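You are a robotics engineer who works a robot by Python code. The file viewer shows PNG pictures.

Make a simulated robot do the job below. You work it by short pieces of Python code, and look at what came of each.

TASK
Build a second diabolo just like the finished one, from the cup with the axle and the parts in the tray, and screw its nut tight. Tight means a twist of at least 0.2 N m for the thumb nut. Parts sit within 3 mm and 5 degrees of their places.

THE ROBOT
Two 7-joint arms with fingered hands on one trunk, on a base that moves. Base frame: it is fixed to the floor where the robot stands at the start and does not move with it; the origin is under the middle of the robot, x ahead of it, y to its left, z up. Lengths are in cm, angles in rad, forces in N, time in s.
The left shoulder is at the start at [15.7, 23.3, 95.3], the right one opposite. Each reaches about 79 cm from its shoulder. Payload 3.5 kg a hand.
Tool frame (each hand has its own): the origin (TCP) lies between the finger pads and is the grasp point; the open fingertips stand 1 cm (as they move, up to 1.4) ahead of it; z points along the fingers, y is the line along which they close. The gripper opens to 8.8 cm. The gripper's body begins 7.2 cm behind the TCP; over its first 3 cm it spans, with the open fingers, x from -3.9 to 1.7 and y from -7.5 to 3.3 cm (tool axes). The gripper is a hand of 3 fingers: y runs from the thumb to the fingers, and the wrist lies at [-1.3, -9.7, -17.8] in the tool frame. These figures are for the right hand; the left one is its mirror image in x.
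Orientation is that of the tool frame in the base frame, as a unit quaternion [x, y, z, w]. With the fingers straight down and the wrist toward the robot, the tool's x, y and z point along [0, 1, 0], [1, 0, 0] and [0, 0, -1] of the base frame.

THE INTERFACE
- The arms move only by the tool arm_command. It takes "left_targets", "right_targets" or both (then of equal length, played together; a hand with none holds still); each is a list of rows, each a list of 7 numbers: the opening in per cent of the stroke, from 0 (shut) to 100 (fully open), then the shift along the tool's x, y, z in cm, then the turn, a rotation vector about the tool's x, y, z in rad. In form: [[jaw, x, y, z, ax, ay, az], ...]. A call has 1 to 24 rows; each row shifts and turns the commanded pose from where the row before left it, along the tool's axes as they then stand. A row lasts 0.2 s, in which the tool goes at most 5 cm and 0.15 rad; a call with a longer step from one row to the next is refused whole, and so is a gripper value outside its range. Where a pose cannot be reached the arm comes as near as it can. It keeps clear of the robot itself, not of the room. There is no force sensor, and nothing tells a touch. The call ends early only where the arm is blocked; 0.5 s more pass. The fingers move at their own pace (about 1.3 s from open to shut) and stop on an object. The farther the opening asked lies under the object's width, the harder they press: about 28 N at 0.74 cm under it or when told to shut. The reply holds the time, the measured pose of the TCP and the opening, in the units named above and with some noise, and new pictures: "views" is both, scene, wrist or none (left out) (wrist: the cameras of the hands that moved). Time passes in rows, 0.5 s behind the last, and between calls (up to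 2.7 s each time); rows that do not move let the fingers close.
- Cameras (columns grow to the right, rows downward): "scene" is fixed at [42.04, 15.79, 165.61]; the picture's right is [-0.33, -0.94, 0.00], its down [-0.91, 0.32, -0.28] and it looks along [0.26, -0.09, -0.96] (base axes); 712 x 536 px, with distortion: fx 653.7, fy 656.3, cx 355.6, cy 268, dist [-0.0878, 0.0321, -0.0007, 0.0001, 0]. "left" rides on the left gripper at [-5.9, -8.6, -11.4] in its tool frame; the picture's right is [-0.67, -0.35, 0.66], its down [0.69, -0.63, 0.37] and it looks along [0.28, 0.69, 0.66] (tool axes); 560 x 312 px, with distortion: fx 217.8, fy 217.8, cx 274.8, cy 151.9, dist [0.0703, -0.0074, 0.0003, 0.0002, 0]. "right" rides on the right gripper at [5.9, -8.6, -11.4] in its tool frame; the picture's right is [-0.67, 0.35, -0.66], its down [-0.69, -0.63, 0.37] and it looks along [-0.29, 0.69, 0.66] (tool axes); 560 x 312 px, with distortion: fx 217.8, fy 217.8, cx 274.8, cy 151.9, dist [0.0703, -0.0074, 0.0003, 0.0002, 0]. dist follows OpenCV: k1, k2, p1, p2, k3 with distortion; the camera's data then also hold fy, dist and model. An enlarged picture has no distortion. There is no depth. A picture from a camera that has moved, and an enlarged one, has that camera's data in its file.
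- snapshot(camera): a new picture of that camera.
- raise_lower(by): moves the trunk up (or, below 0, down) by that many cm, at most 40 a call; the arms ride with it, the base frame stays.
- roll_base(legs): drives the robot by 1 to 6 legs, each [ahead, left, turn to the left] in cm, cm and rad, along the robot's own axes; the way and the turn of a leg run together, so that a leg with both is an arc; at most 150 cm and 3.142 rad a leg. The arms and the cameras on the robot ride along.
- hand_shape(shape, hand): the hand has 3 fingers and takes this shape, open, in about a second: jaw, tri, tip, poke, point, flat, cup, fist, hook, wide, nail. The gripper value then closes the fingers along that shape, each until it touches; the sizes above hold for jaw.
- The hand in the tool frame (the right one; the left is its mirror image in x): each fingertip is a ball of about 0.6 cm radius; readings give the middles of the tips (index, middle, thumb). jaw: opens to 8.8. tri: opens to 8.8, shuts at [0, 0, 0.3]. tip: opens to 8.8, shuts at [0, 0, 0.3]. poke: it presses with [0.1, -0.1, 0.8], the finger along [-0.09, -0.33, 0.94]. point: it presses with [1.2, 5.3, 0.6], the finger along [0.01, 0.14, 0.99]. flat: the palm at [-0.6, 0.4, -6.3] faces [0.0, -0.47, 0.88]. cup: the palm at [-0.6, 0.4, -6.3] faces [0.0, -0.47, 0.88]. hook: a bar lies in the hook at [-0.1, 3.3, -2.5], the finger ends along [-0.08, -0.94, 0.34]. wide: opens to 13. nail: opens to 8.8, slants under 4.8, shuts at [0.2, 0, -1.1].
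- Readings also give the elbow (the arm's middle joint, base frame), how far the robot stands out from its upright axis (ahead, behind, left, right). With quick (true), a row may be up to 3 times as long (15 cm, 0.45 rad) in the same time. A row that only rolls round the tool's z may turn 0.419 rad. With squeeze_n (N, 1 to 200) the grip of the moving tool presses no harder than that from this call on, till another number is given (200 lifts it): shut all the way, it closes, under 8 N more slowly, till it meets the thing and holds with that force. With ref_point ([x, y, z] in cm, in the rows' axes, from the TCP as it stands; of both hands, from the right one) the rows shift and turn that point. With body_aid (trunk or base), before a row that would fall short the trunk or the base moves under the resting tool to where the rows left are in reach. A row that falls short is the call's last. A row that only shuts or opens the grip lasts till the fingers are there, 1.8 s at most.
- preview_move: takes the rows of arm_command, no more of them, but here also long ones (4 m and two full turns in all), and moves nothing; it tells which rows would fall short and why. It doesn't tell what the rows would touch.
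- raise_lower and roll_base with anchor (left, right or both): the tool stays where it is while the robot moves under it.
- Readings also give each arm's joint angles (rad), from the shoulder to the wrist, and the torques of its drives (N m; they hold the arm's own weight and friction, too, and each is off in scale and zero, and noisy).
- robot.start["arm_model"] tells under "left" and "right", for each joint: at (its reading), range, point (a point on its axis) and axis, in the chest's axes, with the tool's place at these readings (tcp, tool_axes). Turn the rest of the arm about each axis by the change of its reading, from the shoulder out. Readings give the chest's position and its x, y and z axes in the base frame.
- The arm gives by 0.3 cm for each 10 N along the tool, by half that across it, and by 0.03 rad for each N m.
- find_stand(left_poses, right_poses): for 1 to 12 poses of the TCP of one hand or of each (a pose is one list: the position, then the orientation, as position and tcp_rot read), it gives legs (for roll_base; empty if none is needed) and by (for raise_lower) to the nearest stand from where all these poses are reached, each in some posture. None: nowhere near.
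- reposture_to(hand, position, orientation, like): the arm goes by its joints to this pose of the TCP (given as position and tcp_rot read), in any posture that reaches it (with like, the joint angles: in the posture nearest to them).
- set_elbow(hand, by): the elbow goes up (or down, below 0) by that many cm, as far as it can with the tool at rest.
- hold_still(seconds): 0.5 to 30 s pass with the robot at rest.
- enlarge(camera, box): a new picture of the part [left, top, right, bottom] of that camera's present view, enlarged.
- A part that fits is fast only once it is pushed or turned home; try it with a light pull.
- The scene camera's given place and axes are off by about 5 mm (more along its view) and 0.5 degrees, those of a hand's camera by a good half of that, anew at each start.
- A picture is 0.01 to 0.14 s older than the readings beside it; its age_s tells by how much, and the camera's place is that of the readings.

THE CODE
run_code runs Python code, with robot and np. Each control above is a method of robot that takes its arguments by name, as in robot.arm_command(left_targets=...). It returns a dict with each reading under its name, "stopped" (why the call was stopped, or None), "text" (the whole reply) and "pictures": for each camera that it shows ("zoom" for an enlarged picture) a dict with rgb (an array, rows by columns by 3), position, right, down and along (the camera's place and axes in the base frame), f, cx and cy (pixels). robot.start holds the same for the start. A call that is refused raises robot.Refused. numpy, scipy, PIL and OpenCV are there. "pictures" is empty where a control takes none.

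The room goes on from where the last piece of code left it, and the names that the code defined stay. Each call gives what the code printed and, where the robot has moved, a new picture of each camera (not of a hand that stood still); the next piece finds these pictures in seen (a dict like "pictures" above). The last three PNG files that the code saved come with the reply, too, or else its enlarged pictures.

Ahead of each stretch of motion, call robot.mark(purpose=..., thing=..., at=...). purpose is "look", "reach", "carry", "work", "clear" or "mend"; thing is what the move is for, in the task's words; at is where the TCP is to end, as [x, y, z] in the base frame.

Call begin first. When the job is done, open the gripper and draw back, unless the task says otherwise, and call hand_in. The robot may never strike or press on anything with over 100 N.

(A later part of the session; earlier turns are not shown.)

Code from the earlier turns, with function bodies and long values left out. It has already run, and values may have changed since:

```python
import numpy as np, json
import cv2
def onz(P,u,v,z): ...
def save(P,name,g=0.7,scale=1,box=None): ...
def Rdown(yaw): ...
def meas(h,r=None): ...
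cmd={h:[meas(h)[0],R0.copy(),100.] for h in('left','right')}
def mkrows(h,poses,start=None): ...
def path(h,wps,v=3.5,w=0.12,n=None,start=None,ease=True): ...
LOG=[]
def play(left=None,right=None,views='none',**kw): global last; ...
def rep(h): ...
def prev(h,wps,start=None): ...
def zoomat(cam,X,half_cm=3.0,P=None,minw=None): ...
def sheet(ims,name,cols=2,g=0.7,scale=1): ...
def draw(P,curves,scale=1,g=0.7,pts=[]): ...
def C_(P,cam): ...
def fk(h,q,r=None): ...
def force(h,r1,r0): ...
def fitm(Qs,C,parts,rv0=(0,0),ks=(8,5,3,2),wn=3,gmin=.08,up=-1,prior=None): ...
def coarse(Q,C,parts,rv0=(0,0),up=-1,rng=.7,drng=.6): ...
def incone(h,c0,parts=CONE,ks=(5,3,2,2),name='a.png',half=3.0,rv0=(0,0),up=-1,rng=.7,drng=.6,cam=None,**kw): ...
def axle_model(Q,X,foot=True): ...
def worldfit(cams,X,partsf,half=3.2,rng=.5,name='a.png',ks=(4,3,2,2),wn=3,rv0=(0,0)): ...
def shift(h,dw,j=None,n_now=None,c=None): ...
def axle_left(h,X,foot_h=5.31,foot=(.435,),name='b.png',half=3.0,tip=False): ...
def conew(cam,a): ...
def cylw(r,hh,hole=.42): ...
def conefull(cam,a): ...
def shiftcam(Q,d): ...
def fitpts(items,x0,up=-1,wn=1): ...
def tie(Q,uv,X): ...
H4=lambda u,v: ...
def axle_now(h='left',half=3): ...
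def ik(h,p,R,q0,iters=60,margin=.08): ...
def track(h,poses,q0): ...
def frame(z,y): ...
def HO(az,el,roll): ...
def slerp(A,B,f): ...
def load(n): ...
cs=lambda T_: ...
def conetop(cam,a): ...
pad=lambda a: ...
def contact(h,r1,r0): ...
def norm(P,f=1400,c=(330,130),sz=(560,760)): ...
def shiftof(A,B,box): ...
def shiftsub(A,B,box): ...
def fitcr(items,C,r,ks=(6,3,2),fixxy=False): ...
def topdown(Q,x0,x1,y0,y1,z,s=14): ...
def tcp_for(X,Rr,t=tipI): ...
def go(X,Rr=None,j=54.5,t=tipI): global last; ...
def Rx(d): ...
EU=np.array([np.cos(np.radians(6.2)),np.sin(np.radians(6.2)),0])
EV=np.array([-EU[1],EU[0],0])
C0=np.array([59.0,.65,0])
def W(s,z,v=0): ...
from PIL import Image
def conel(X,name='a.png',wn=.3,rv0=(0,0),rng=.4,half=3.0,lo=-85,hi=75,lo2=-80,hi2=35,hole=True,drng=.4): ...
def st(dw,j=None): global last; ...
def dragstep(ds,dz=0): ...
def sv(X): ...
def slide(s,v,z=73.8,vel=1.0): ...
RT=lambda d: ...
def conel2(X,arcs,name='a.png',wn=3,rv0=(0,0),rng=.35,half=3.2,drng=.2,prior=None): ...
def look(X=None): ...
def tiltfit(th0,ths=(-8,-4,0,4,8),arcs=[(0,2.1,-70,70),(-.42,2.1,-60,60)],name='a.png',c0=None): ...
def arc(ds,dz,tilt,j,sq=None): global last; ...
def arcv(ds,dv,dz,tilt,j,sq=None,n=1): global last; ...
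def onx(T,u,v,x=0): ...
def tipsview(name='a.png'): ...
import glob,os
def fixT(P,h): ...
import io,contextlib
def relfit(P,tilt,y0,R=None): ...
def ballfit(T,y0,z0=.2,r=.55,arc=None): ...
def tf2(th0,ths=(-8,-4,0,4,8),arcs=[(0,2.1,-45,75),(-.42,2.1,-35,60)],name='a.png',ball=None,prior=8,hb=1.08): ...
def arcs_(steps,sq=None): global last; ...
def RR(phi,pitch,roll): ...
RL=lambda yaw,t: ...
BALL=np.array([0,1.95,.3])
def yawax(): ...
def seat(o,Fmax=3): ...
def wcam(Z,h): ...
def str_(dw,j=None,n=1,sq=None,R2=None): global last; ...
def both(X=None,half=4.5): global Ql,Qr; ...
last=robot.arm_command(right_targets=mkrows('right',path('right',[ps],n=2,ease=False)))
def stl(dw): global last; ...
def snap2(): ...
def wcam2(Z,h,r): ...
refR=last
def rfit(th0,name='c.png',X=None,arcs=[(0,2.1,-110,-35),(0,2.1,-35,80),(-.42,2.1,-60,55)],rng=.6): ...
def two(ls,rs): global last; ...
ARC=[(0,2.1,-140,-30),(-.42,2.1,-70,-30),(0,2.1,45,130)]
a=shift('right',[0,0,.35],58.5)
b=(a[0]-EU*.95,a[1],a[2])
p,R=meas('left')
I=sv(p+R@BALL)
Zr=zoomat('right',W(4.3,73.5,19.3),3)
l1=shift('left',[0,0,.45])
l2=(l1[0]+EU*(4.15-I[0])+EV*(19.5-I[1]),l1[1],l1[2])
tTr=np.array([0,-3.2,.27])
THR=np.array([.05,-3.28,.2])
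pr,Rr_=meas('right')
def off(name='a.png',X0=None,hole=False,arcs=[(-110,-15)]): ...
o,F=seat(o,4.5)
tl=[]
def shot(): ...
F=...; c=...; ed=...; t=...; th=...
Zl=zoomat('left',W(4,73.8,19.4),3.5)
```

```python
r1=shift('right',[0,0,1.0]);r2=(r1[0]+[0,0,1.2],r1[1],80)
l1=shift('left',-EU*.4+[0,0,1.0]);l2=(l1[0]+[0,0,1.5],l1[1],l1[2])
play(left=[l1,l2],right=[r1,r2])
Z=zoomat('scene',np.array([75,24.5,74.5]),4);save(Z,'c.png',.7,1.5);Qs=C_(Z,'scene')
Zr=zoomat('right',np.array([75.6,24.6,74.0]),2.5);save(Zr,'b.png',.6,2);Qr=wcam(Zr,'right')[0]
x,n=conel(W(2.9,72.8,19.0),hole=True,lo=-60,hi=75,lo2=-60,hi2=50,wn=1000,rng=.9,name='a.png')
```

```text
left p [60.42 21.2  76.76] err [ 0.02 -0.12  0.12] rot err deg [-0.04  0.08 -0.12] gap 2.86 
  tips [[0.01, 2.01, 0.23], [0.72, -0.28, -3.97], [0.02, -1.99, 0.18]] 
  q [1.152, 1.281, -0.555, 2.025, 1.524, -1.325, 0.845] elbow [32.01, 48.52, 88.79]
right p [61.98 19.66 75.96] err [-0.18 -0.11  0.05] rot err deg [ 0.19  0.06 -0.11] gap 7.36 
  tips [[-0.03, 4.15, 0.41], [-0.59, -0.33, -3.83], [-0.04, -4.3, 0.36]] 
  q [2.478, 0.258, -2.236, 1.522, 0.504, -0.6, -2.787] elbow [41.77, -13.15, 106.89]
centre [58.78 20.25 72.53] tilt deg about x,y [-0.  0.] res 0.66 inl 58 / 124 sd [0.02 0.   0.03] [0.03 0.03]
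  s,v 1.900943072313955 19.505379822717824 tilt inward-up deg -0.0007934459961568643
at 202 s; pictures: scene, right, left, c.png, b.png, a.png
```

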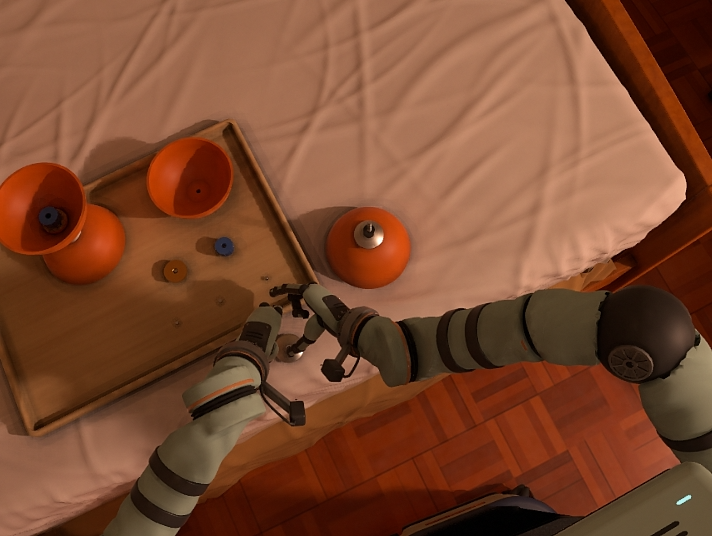

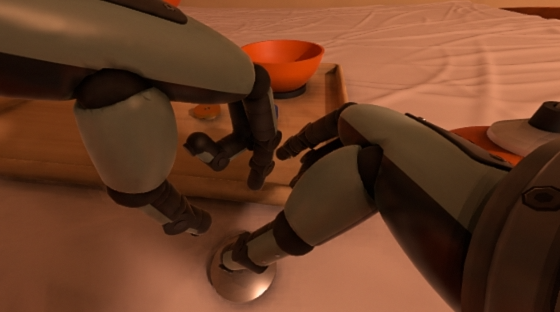

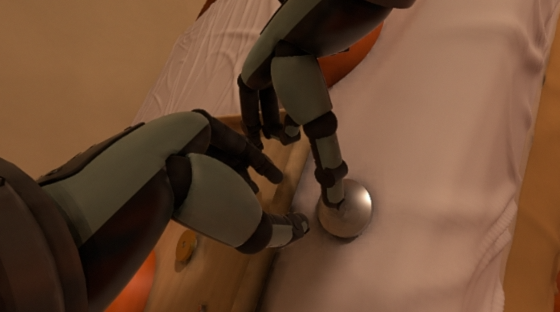

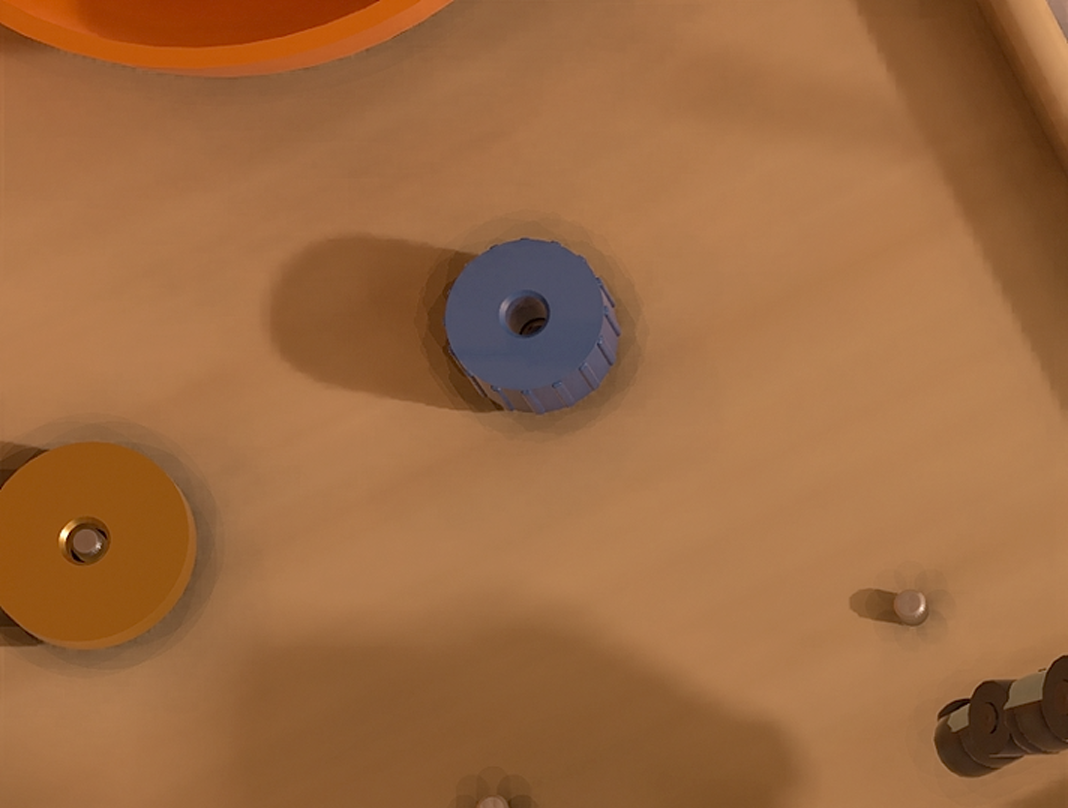

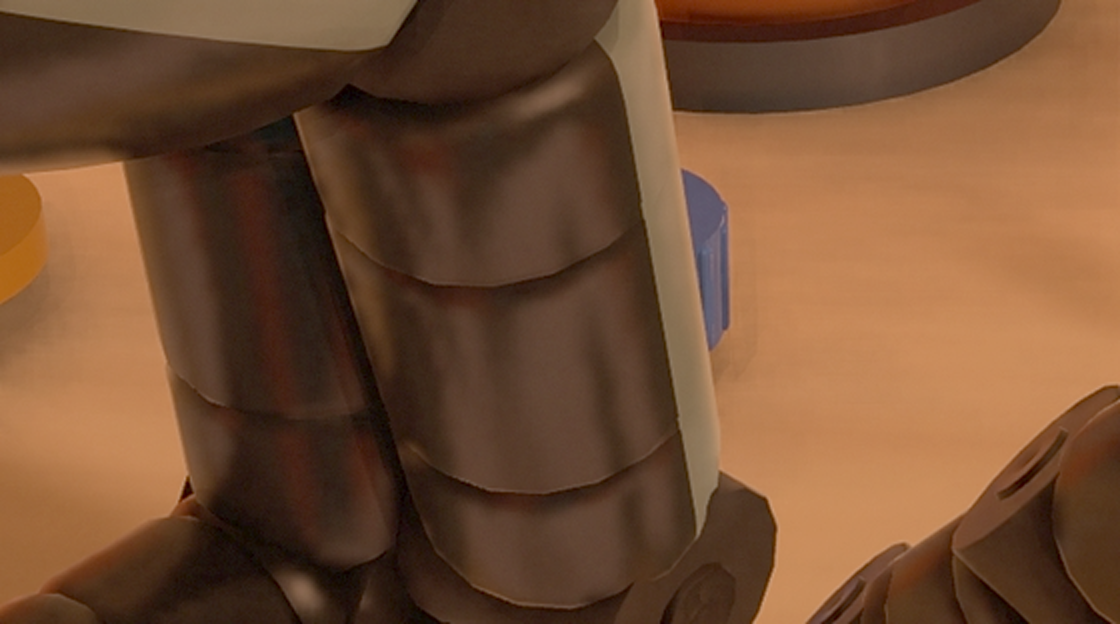

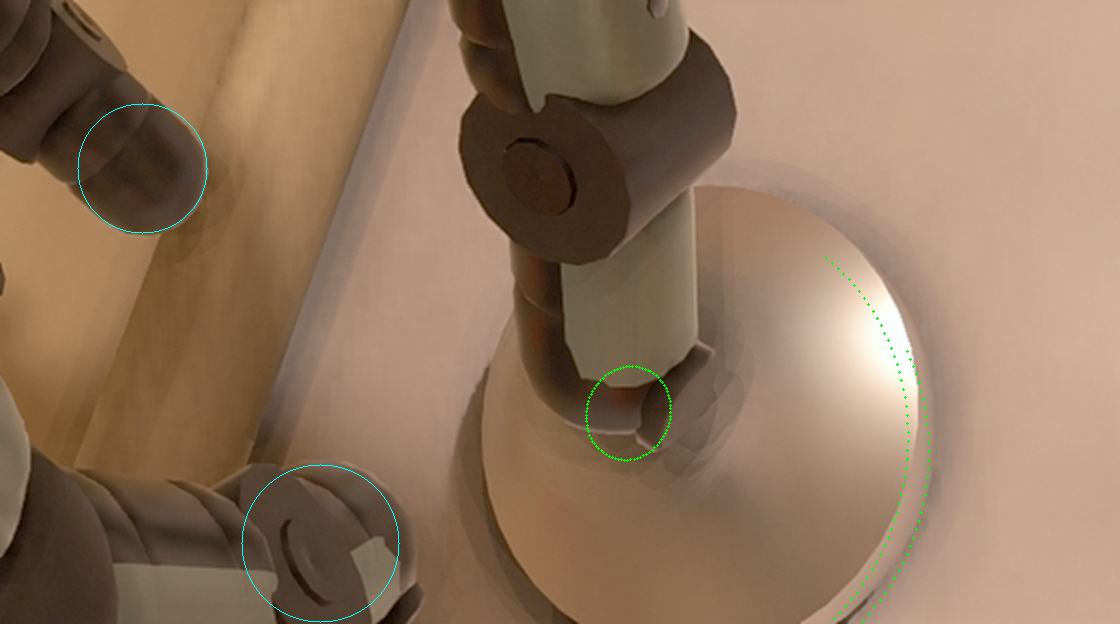

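```python
res=[]
for f in glob.glob('pics/*.json'):
    nme=f[5:-5]
    try: d=json.load(open(f))
    except Exception: continue
    P={k:(np.array(v) if isinstance(v,list) else v) for k,v in d.items()}
    if 'position' not in P: continue
    num=int(nme.split('_')[0]);X=np.array([74.4,24.33,73.9]) if num<470 else np.array([76.3,24.5,73.9])
    dd=X-P['position'];z=dd@P['along']
    if z<3: continue
    u=P['cx']+P['f']*(dd@P['right'])/z;v=P['cy']+P['f']*(dd@P['down'])/z
    el=np.degrees(np.arcsin(-dd[2]/np.linalg.norm(dd)))
    if 20<u<540 and 20<v<292 and el<45: res.append((P['f']/z,nme,el,u,v))
res.sort(reverse=True);tl=[]
for s,nme,el,u,v in res[:18]:
    im=np.array(Image.open('pics/%s.png'%nme).convert('RGB'));k=60/s
    M=np.array([[k,0,130-u*k],[0,k,120-v*k]]);t=cv2.warpAffine((255*(im/255.)**.55).astype(np.uint8),M,(260,240),flags=cv2.INTER_CUBIC);cv2.putText(t,'%s %d'%(nme[:8],el),(3,16),0,.5,(0,255,0),1);tl.append(t)
Image.fromarray(np.vstack([np.hstack(tl[i:i+6]) for i in range(0,len(tl)//6*6,6)])).save('a.png')
```

```text
at 202 s; pictures: a.png
```

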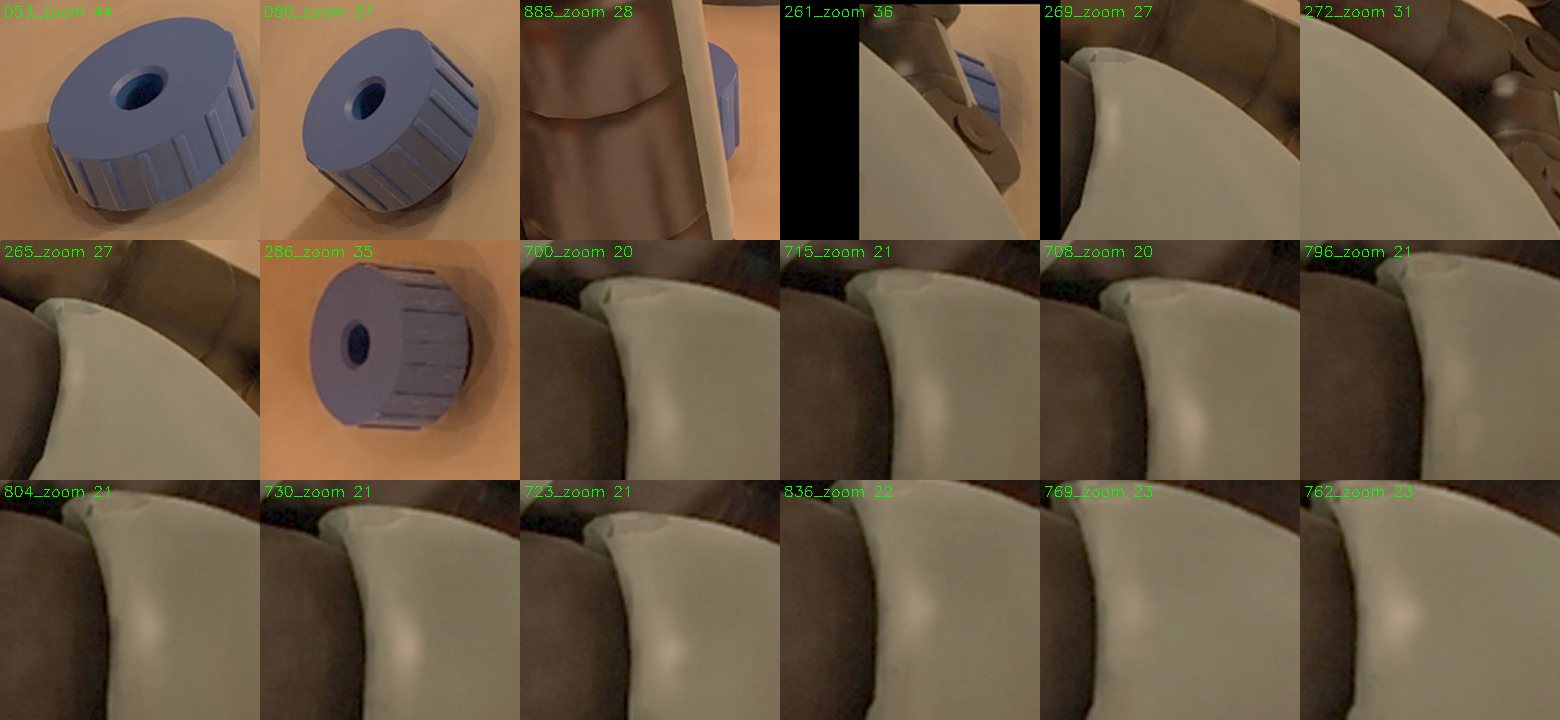

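```python
tl=[]
for s,nme,el,u,v in [r for r in res if r[2]<30][:400]:
    im=np.array(Image.open('pics/%s.png'%nme).convert('RGB'))
    pa=im[max(0,int(v-s*1.5)):int(v+s*1.5),max(0,int(u-s*1.5)):int(u+s*1.5)].astype(float)
    if pa.size==0: continue
    fr=(pa[...,2]>pa[...,0]*.85).mean()
    if fr>.25:
        k=60/s;M=np.array([[k,0,130-u*k],[0,k,120-v*k]]);t=cv2.warpAffine((255*(im/255.)**.5).astype(np.uint8),M,(260,240),flags=cv2.INTER_CUBIC);cv2.putText(t,'%s %d %d'%(nme[:8],el,s),(3,16),0,.5,(0,255,0),1);tl.append(t)
print(len(tl));tl=tl[:18]
while len(tl)%6: tl.append(tl[0]*0)
Image.fromarray(np.vstack([np.hstack(tl[i:i+6]) for i in range(0,len(tl),6)])).save('a.png')
Z=zoomat('right',np.array([75.6,32.4,73.8]),2.5);save(Z,'b.png',.6,2)
```

```text
82
at 202 s; pictures: a.png, b.png
```

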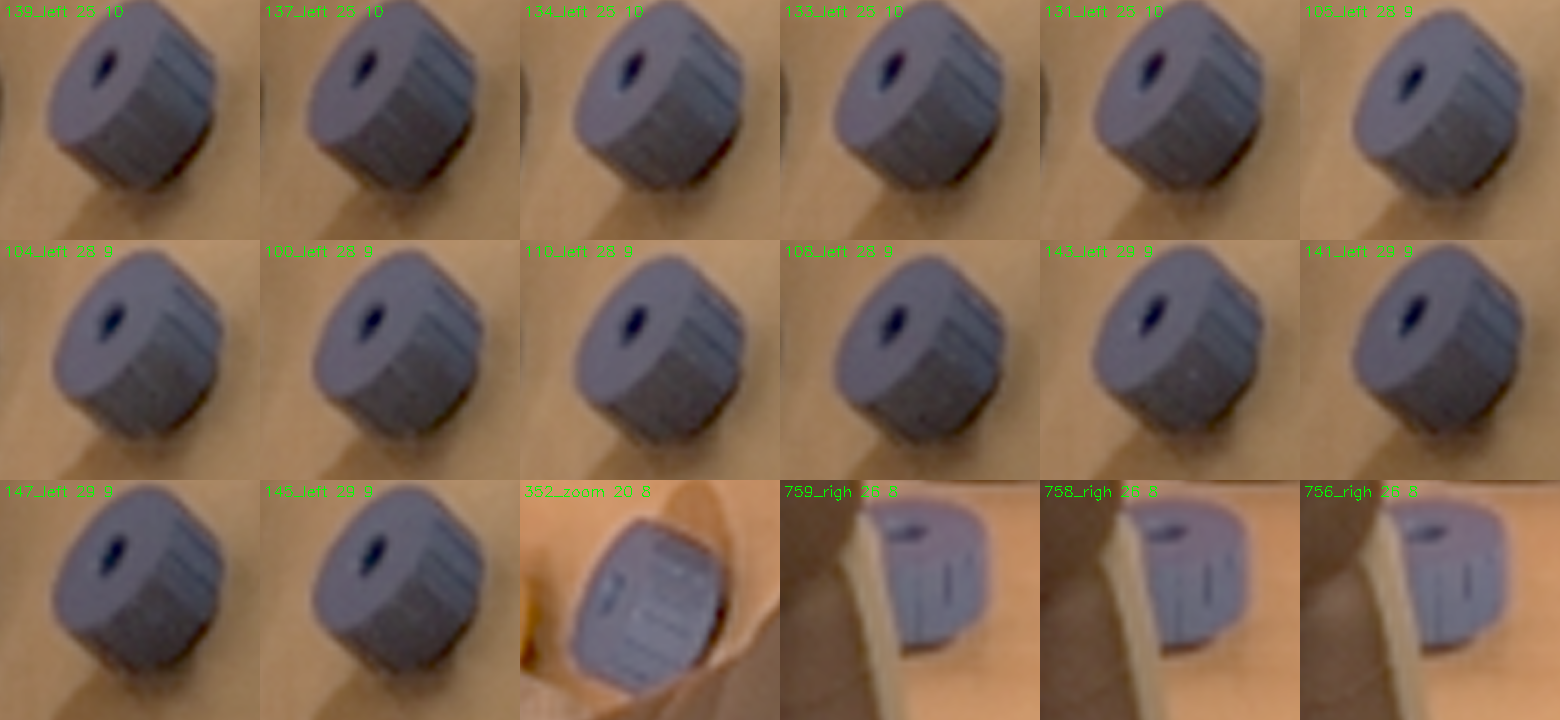

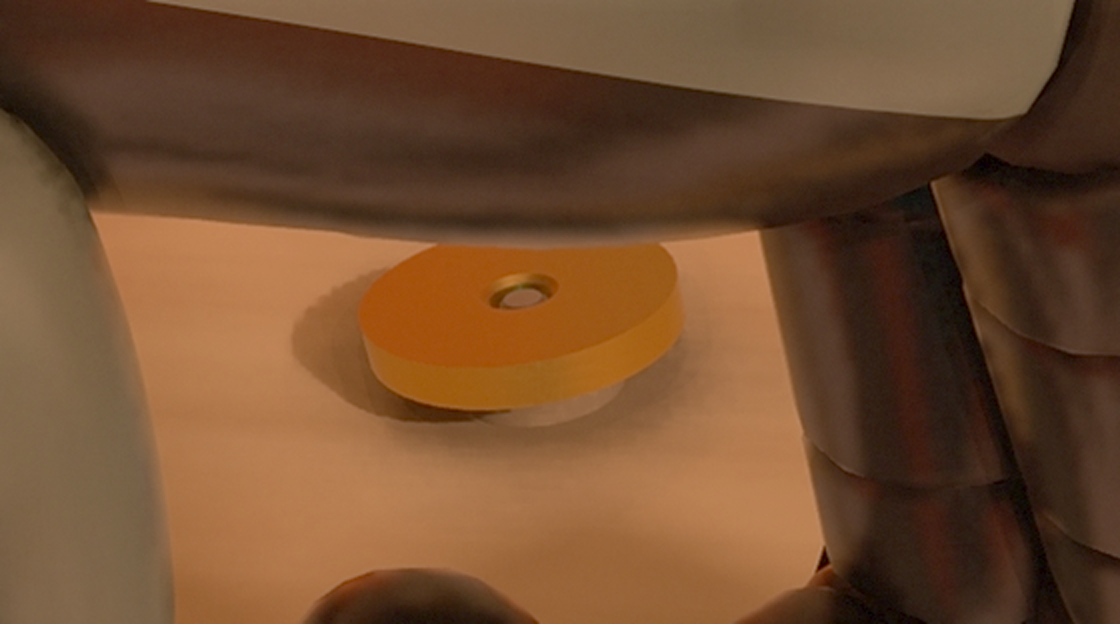

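```python
NUT=onz(Qs,526/1.5,314/1.5,74.82);print('nut',NUT,sv(NUT))
NL=NUT+[-.2,-.1,-.08]
RN=Rdown(6.2-90)
Rr2=RR(45,22,14);jr=70;tTr=np.array([0,-(.6+.044*jr),.25])
Xw=W(-1.0,77.5,12.5)
pR_=path('right',[shift('right',-cmd['right'][1][:,2]*3.5,jr),(Xw-Rr2@tTr,Rr2,jr)])
hov=(NL+[0,0,4.2]-RN@[.2,0,0],RN,31)
pL_=path('left',[shift('left',[0,1,2.5]),hov])
r=robot.preview_move(left_targets=mkrows('left',pL_+[pL_[-1]]*(max(len(pL_),len(pR_))-len(pL_))),right_targets=mkrows('right',pR_+[pR_[-1]]*(max(len(pL_),len(pR_))-len(pR_))));print(r['text'])
for X in (W(3.3,73.5,19),W(6,75.6,19)):
    prev('right',[(Xw-Rr2@tTr,Rr2,jr),(X-Rr2@tTr,Rr2,jr)])
for ps in pR_[::2]: print(sv(ps[0]+ps[1]@(tTr*[1,-1,1])),sv(ps[0]+ps[1]@tTr),sv(ps[0]+ps[1]@[-2,3,-7]),sv(ps[0]+ps[1]@[-1.3,-9.7,-17.8]))
```

```text
nut [76.2  24.35 74.82] [19.66 21.7  74.82]
left hand would fall short: row 10, 11 (row 10: the arm is stretched; short by 0.8 cm and 0.052 rad; the last pose is in reach with the trunk moved by -5.0 cm; with body_aid the robot looks for a place from which the rows are in reach)
left fingertips at the last pose, as now bent (base frame): [[75.9, 22.1, 78.7], [76.4, 24.5, 83.0], [75.5, 26.1, 78.8]]
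right fingertips at the last pose, as now bent (base frame): [[63.1, 8.7, 79.4], [56.9, 7.7, 79.4], [56.1, 13.2, 77.4]]
every row is in reach
right fingertips at the last pose, as now bent (base frame): [[66.7, 15.6, 75.4], [60.5, 14.7, 75.3], [59.7, 20.1, 73.4]]
every row is in reach
right fingertips at the last pose, as now bent (base frame): [[69.4, 15.9, 77.5], [63.2, 14.9, 77.4], [62.4, 20.4, 75.5]]
[ 8.76 17.71 76.45] [ 1.5  18.89 76.07] [ 6.84 11.27 79.9 ] [-7.27  6.06 87.13]
[ 7.85 14.59 78.48] [ 0.72 16.3  77.83] [ 5.33  8.19 81.59] [-9.42  3.74 87.98]
[ 6.61 11.91 78.8 ] [-0.05 14.81 77.63] [ 2.79  5.79 81.04] [-13.09   3.35  85.52]
[ 5.24  9.24 79.06] [-0.71 13.29 77.52] [ 0.3   3.68 80.33] [-16.17   3.56  83.  ]
[ 4.52  7.92 79.15] [-1.  12.5 77.5] [-0.91  2.74 79.91] [-17.46   3.85  81.74]
at 202 s; pictures: scene
```

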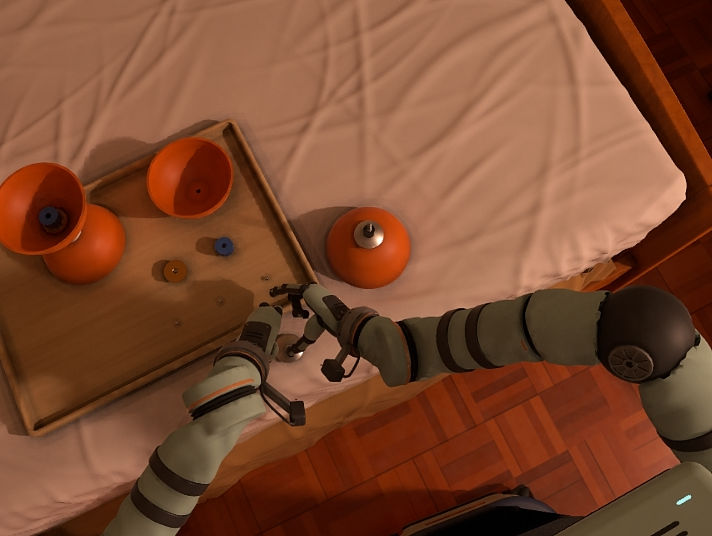

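```python
import inspect
from PIL import Image
S=robot.snapshot(camera='scene'); L=robot.snapshot(camera='left'); R_=robot.snapshot(camera='right')
Image.fromarray(S['pictures']['scene']['rgb']).save('s.png')
Image.fromarray(L['pictures']['left']['rgb']).save('l.png')
Image.fromarray(R_['pictures']['right']['rgb']).save('r.png')
print(last['text'][:3000])
```

```text
time: 201.5
left_position: [60.42, 21.2, 76.76]
left_tcp_rot: [0.861, 0.508, 0.017, 0.03]
left_finger_gap: 2.86
left_shape: tip
left_fingertips: [[0.01, 2.01, 0.23], [0.72, -0.28, -3.97], [0.02, -1.99, 0.18]]
left_joint angles: [1.152, 1.281, -0.555, 2.025, 1.524, -1.325, 0.845]
left_joint torques: [9.53, 7.3, 6.11, 0.24, -0.01, 0.35, 0.03]
left_elbow: [32.01, 48.52, 88.79]
right_position: [61.98, 19.66, 75.96]
right_tcp_rot: [0.659, 0.637, 0.306, -0.258]
right_finger_gap: 7.36
right_shape: tip
right_fingertips: [[-0.03, 4.15, 0.41], [-0.59, -0.33, -3.83], [-0.04, -4.3, 0.36]]
right_joint angles: [2.478, 0.258, -2.236, 1.522, 0.504, -0.6, -2.787]
right_joint torques: [14.1, 6.09, 3.12, -4.11, -0.17, -0.24, 0.0]
right_elbow: [41.77, -13.15, 106.89]
left joints allow a turn about the tool's z of: [1.92, -1.047]
right joints allow a turn about the tool's z of: [0.0, -2.269]
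trunk travel left (down, up): [-5.5, 40.0]
robot x, y, heading: [0.01, -0.0, 0.003]
stands out: [67.0, 24.6, 55.7, 30.3]
chest position: [9.88, 0.05, 95.05]
chest axes: [[0.9101, -0.0006, -0.4144], [0.0, 1.0, -0.0016], [0.4144, 0.0014, 0.9101]]
at 202 s; pictures: s.png, l.png, r.png
```

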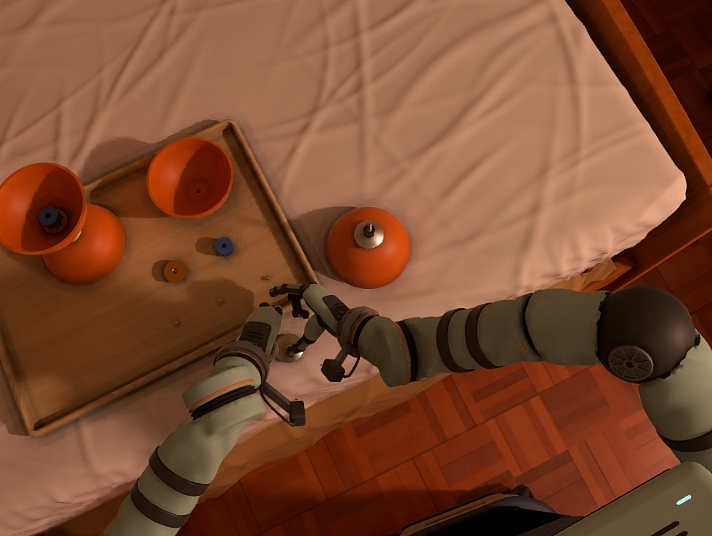

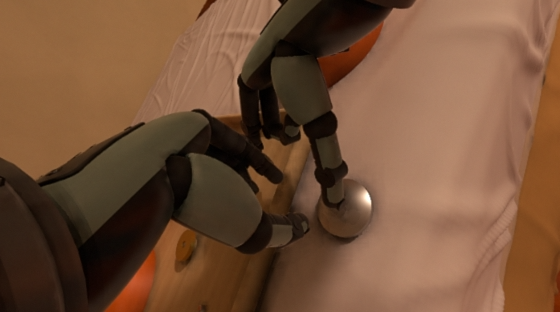

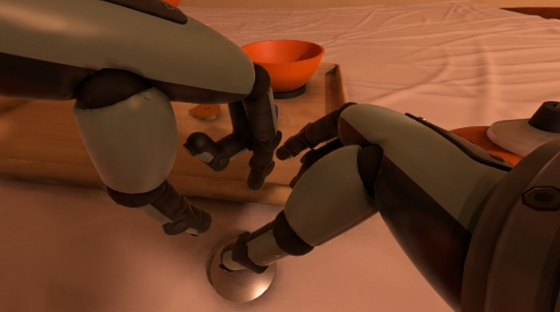

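```python
print(NUT,NL,Xw,tTr,EU,EV)
seen_=set()
for i,r in enumerate(LOG):
    for h in('left','right'):
        k=(h,r.get(h+'_shape'),round(r.get(h+'_finger_gap',0)*2)/2)
        if k not in seen_ and k[1] in('jaw','tri','wide'): seen_.add(k);print(i,k,r[h+'_fingertips'])
print(len(pR_)); print([ (np.round(sv(p),1).tolist(),j) for p,R,j in pR_])
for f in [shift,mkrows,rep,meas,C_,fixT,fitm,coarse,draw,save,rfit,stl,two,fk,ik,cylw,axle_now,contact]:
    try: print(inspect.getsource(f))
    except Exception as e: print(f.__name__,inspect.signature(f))
```

```text
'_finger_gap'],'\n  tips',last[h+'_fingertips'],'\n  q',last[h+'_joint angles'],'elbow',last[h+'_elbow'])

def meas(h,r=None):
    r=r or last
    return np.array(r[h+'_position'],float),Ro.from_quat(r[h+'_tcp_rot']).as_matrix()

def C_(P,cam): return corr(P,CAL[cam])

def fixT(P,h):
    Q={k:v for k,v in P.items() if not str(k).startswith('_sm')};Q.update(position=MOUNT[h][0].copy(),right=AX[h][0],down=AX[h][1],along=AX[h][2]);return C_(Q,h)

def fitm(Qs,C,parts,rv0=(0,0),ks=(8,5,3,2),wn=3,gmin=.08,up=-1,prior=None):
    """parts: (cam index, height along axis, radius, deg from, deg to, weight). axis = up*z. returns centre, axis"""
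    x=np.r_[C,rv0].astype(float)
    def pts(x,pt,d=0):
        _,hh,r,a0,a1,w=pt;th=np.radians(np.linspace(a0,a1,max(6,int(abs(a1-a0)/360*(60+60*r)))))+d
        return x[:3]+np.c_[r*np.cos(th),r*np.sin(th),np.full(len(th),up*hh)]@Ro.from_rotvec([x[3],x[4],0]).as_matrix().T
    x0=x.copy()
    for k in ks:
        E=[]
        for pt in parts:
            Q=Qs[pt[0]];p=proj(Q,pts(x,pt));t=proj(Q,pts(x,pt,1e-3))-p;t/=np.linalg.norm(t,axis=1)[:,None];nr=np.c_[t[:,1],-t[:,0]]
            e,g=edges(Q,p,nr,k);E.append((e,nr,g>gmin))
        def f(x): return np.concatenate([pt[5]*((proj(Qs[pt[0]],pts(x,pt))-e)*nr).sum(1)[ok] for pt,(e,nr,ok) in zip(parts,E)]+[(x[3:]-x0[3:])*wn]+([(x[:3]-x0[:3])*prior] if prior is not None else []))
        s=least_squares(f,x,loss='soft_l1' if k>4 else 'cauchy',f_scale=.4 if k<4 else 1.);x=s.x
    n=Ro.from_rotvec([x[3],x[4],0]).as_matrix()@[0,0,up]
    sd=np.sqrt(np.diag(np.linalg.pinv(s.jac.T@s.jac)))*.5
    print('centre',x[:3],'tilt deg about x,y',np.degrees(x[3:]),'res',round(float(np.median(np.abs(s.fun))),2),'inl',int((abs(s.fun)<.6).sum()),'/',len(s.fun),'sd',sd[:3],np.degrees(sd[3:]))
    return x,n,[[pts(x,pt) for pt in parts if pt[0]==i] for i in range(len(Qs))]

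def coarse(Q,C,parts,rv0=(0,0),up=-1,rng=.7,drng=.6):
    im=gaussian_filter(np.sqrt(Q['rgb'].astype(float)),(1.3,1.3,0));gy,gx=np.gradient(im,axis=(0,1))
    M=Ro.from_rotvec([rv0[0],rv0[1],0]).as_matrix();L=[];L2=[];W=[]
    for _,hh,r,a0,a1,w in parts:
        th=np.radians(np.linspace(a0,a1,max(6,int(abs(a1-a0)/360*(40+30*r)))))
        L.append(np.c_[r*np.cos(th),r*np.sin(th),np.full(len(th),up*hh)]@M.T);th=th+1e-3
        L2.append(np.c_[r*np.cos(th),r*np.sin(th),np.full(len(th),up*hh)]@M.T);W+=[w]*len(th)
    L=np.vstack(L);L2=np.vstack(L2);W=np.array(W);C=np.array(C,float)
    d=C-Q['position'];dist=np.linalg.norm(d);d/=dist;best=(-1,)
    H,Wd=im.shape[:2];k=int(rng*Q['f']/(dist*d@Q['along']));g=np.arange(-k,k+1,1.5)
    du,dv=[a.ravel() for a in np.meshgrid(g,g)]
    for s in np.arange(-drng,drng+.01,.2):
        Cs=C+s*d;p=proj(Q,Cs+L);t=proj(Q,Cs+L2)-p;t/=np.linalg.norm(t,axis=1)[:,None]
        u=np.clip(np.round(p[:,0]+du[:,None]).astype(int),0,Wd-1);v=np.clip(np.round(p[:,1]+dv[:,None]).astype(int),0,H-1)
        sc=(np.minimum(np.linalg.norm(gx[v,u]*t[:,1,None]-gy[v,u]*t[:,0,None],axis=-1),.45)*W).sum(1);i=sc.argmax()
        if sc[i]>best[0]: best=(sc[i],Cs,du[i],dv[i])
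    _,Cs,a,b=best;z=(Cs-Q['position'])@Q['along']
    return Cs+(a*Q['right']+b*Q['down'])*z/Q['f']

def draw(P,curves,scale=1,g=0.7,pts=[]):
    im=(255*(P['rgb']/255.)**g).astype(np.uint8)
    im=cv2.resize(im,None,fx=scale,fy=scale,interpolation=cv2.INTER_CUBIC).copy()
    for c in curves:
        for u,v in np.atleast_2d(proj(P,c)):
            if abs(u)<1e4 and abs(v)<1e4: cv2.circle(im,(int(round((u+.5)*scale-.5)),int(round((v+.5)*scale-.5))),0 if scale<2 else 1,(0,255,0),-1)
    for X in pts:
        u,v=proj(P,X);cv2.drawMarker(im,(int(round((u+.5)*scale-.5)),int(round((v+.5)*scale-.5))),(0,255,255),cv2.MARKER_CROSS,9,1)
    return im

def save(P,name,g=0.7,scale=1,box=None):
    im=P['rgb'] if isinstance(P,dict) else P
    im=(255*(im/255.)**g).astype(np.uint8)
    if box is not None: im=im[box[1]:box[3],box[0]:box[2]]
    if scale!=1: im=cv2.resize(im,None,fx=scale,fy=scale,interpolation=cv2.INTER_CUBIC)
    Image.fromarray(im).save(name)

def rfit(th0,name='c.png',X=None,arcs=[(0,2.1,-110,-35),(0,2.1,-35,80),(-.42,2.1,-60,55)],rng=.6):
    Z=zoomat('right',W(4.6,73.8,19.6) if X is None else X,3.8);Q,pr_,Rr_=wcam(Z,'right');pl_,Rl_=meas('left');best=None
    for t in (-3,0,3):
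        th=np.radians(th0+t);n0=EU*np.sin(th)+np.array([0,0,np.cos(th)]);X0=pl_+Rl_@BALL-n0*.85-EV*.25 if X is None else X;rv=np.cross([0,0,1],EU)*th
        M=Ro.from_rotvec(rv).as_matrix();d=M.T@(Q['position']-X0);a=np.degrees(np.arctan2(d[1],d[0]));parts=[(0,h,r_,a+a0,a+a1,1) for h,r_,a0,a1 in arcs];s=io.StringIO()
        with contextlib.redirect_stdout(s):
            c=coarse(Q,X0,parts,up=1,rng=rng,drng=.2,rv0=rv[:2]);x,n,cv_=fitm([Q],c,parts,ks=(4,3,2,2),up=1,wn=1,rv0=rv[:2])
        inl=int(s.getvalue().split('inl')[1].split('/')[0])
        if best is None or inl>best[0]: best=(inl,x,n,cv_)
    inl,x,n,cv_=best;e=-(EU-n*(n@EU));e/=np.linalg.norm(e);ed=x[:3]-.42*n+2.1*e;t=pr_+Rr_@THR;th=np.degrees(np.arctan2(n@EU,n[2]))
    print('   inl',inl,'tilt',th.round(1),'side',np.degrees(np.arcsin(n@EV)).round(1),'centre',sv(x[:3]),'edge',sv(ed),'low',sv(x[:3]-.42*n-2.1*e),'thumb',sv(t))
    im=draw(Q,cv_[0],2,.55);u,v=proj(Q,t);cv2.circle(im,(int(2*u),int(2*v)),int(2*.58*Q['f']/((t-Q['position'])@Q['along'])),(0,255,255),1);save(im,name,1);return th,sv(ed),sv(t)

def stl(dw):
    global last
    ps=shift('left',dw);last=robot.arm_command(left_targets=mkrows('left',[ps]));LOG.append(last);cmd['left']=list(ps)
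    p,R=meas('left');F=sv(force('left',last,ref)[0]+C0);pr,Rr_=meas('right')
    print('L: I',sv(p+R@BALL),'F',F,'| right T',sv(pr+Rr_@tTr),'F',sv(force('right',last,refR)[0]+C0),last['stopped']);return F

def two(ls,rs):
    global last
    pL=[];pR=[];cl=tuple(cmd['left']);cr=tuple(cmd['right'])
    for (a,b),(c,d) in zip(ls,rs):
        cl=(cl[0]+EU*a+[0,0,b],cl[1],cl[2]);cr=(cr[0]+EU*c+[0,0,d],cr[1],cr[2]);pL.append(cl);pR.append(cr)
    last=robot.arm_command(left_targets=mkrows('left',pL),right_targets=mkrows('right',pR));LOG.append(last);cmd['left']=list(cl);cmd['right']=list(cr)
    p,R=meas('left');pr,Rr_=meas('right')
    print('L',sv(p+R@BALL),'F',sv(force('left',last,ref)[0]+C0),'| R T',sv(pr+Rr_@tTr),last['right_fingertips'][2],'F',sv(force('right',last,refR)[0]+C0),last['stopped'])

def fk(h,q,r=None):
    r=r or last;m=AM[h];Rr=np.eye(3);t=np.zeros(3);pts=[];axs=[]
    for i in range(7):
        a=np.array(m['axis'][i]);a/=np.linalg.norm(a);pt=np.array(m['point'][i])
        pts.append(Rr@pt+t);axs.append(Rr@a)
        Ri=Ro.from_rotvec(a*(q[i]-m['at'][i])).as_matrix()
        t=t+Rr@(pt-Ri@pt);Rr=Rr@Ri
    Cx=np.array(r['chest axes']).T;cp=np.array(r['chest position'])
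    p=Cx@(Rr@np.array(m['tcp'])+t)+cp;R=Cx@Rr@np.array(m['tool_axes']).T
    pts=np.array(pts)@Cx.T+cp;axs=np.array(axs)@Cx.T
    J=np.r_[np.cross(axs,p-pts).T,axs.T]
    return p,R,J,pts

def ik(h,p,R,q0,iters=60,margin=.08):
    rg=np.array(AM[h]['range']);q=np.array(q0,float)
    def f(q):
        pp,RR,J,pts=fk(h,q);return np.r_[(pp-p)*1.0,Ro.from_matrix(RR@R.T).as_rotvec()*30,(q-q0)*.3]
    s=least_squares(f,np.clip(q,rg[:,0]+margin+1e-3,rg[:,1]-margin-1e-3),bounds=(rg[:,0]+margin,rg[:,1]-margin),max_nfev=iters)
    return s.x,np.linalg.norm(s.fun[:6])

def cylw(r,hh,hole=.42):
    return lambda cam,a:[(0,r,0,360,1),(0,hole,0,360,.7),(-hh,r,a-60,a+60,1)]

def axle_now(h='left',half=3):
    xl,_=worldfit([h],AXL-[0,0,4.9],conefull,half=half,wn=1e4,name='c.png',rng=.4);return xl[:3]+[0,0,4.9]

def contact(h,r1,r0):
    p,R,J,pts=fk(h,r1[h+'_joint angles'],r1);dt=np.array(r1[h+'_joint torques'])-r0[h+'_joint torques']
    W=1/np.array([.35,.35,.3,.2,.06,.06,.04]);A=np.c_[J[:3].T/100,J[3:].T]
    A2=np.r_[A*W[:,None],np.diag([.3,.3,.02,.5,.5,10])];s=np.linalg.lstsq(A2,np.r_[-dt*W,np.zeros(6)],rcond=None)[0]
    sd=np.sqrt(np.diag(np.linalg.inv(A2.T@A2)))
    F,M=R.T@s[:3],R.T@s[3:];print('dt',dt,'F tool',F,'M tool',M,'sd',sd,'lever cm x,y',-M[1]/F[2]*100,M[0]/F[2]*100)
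at 202 s; pictures: none, as the robot has not moved
```

```python
print(NUT,NL,Xw,tTr,EU,EV)
seen_=set()
for i,r in enumerate(LOG):
    for h in('left','right'):
        k=(h,r.get(h+'_shape'),round(r.get(h+'_finger_gap',0)*2)/2)
        if k not in seen_ and k[1] in('jaw','tri','wide'): seen_.add(k);print(i,k,r[h+'_fingertips'])
print(len(pR_)); print([ (np.round(sv(p),1).tolist(),j) for p,R,j in pR_])
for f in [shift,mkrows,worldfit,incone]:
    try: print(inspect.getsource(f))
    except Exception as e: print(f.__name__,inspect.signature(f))
print(conefull,conetop)
```

```text
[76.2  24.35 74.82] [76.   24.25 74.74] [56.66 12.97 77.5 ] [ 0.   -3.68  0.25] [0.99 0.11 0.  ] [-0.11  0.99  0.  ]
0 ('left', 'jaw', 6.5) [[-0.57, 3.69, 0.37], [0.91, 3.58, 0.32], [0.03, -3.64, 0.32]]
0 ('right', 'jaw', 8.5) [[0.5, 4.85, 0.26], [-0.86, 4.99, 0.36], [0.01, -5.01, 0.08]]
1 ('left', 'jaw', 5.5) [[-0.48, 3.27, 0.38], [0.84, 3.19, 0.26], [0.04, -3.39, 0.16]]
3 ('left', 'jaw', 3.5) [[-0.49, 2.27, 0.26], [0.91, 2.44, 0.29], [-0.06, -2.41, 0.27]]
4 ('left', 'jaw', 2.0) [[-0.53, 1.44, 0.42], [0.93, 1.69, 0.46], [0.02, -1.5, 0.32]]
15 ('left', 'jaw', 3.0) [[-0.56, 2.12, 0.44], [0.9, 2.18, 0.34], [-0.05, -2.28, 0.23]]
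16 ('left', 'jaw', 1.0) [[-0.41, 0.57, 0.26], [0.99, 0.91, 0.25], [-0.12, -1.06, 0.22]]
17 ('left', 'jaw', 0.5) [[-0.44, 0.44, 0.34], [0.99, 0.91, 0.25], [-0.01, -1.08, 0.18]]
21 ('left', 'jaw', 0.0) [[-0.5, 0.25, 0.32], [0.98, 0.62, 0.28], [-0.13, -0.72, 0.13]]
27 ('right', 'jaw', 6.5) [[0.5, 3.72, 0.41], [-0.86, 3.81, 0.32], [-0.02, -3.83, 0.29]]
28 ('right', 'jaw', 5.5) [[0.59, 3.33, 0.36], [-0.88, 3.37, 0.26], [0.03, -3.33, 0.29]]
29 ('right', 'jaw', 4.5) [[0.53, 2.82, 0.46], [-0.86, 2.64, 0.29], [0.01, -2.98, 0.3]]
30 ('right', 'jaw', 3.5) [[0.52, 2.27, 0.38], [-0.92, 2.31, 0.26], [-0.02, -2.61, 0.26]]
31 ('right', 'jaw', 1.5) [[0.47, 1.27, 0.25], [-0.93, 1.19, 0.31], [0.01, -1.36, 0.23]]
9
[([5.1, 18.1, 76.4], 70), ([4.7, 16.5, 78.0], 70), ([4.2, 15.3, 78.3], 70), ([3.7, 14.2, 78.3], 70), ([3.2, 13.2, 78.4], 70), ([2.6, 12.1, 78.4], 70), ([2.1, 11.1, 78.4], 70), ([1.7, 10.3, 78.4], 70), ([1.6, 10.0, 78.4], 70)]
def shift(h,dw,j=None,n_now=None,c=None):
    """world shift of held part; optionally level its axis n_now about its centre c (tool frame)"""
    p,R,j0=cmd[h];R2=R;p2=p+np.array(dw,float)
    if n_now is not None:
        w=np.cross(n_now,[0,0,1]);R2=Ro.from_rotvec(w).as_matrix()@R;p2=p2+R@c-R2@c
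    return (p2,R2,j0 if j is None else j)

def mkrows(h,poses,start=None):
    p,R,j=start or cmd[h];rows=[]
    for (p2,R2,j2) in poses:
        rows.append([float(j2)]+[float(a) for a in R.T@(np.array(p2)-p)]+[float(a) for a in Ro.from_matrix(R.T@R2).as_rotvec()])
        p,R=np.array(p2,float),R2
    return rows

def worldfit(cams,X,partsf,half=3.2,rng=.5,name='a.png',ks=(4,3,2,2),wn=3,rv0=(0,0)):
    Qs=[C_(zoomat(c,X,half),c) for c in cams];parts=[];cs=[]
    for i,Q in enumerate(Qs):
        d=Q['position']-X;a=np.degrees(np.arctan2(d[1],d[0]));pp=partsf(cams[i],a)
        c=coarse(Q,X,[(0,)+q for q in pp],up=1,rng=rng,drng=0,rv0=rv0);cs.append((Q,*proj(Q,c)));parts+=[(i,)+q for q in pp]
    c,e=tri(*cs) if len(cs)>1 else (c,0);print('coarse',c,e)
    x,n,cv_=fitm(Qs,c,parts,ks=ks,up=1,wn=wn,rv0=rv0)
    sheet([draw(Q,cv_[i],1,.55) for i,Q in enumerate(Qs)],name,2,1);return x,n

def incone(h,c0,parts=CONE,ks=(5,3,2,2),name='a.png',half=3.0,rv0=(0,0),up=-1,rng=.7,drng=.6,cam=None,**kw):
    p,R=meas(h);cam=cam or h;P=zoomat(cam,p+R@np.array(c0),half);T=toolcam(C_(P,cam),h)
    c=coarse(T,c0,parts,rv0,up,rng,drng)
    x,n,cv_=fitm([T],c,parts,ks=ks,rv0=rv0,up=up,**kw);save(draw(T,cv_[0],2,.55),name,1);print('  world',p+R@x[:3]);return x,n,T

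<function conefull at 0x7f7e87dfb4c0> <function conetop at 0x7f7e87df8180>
at 202 s; pictures: none, as the robot has not moved
```

```python
RNp=Rdown(-50)
hov=np.array([76.0,24.25,78.0])
p0=cmd['left'][0]
pl=[tuple(cmd['left'])]*2+path('left',[(p0+[1.0,1.0,2.0],cmd['left'][1],31),(hov+[-4,0,.8],RNp,55),(hov,RNp,55)],v=3.0)
r=robot.preview_move(left_targets=mkrows('left',pl));print(r['text'][:600])
r=robot.preview_move(left_targets=mkrows('left',[(np.array([76,24.25,74.7]),RNp,50)]));print(r['text'][:600])
```

```text
every row is in reach
left fingertips at the last pose, as now bent (base frame): [[77.2, 22.6, 77.8], [76.3, 24.8, 82.1], [74.7, 25.7, 77.9]]
every row is in reach
left fingertips at the last pose, as now bent (base frame): [[77.2, 22.6, 74.5], [76.3, 24.8, 78.8], [74.7, 25.7, 74.6]]
at 202 s; pictures: scene
```

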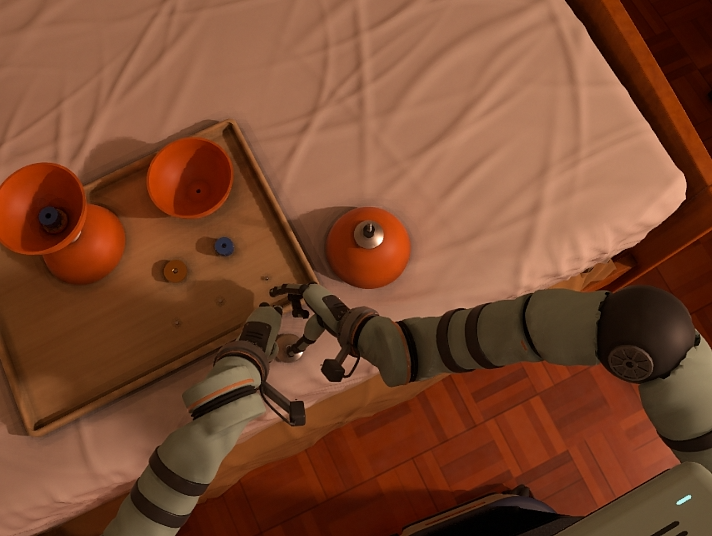

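```python
robot.mark(purpose='mend',thing='thumb nut (as pusher to tip the fallen cone)',at=hov.tolist())
play(left=pl,right=pR_)
last=robot.hand_shape(shape='jaw',hand='left');LOG.append(last);cmd['left'][2]=100
Z=zoomat('left',np.array([76.0,24.25,74.3]),3.0);save(Z,'a.png',.6,2)
Z2=zoomat('right',np.array([76.0,24.25,74.3]),3.0);save(Z2,'b.png',.6,2)
Z3=zoomat('scene',np.array([76.0,24.25,74.3]),6.0);save(Z3,'c.png',.6,1)
```

```text
left p [76.03 24.23 77.83] err [ 0.03 -0.02 -0.17] rot err deg [-0.19  0.18  0.09] gap 4.65 
  tips [[-0.06, 3.02, 0.31], [0.72, -0.28, -3.97], [0.04, -2.96, 0.17]] 
  q [1.581, 0.857, -0.592, 0.89, 1.916, -1.546, -0.185] elbow [42.56, 36.7, 90.17]
right p [59.7  10.74 78.59] err [ 0.2  -0.07  0.17] rot err deg [ 0.19  0.02 -0.14] gap 6.4 
  tips [[0.06, 3.68, 0.41], [-0.59, -0.33, -3.83], [-0.02, -3.81, 0.33]] 
  q [2.292, 0.374, -2.084, 1.918, 0.792, -1.813, -2.175] elbow [44.22, -17.06, 102.97]
at 208 s; pictures: scene, right, left, a.png, b.png, c.png
```

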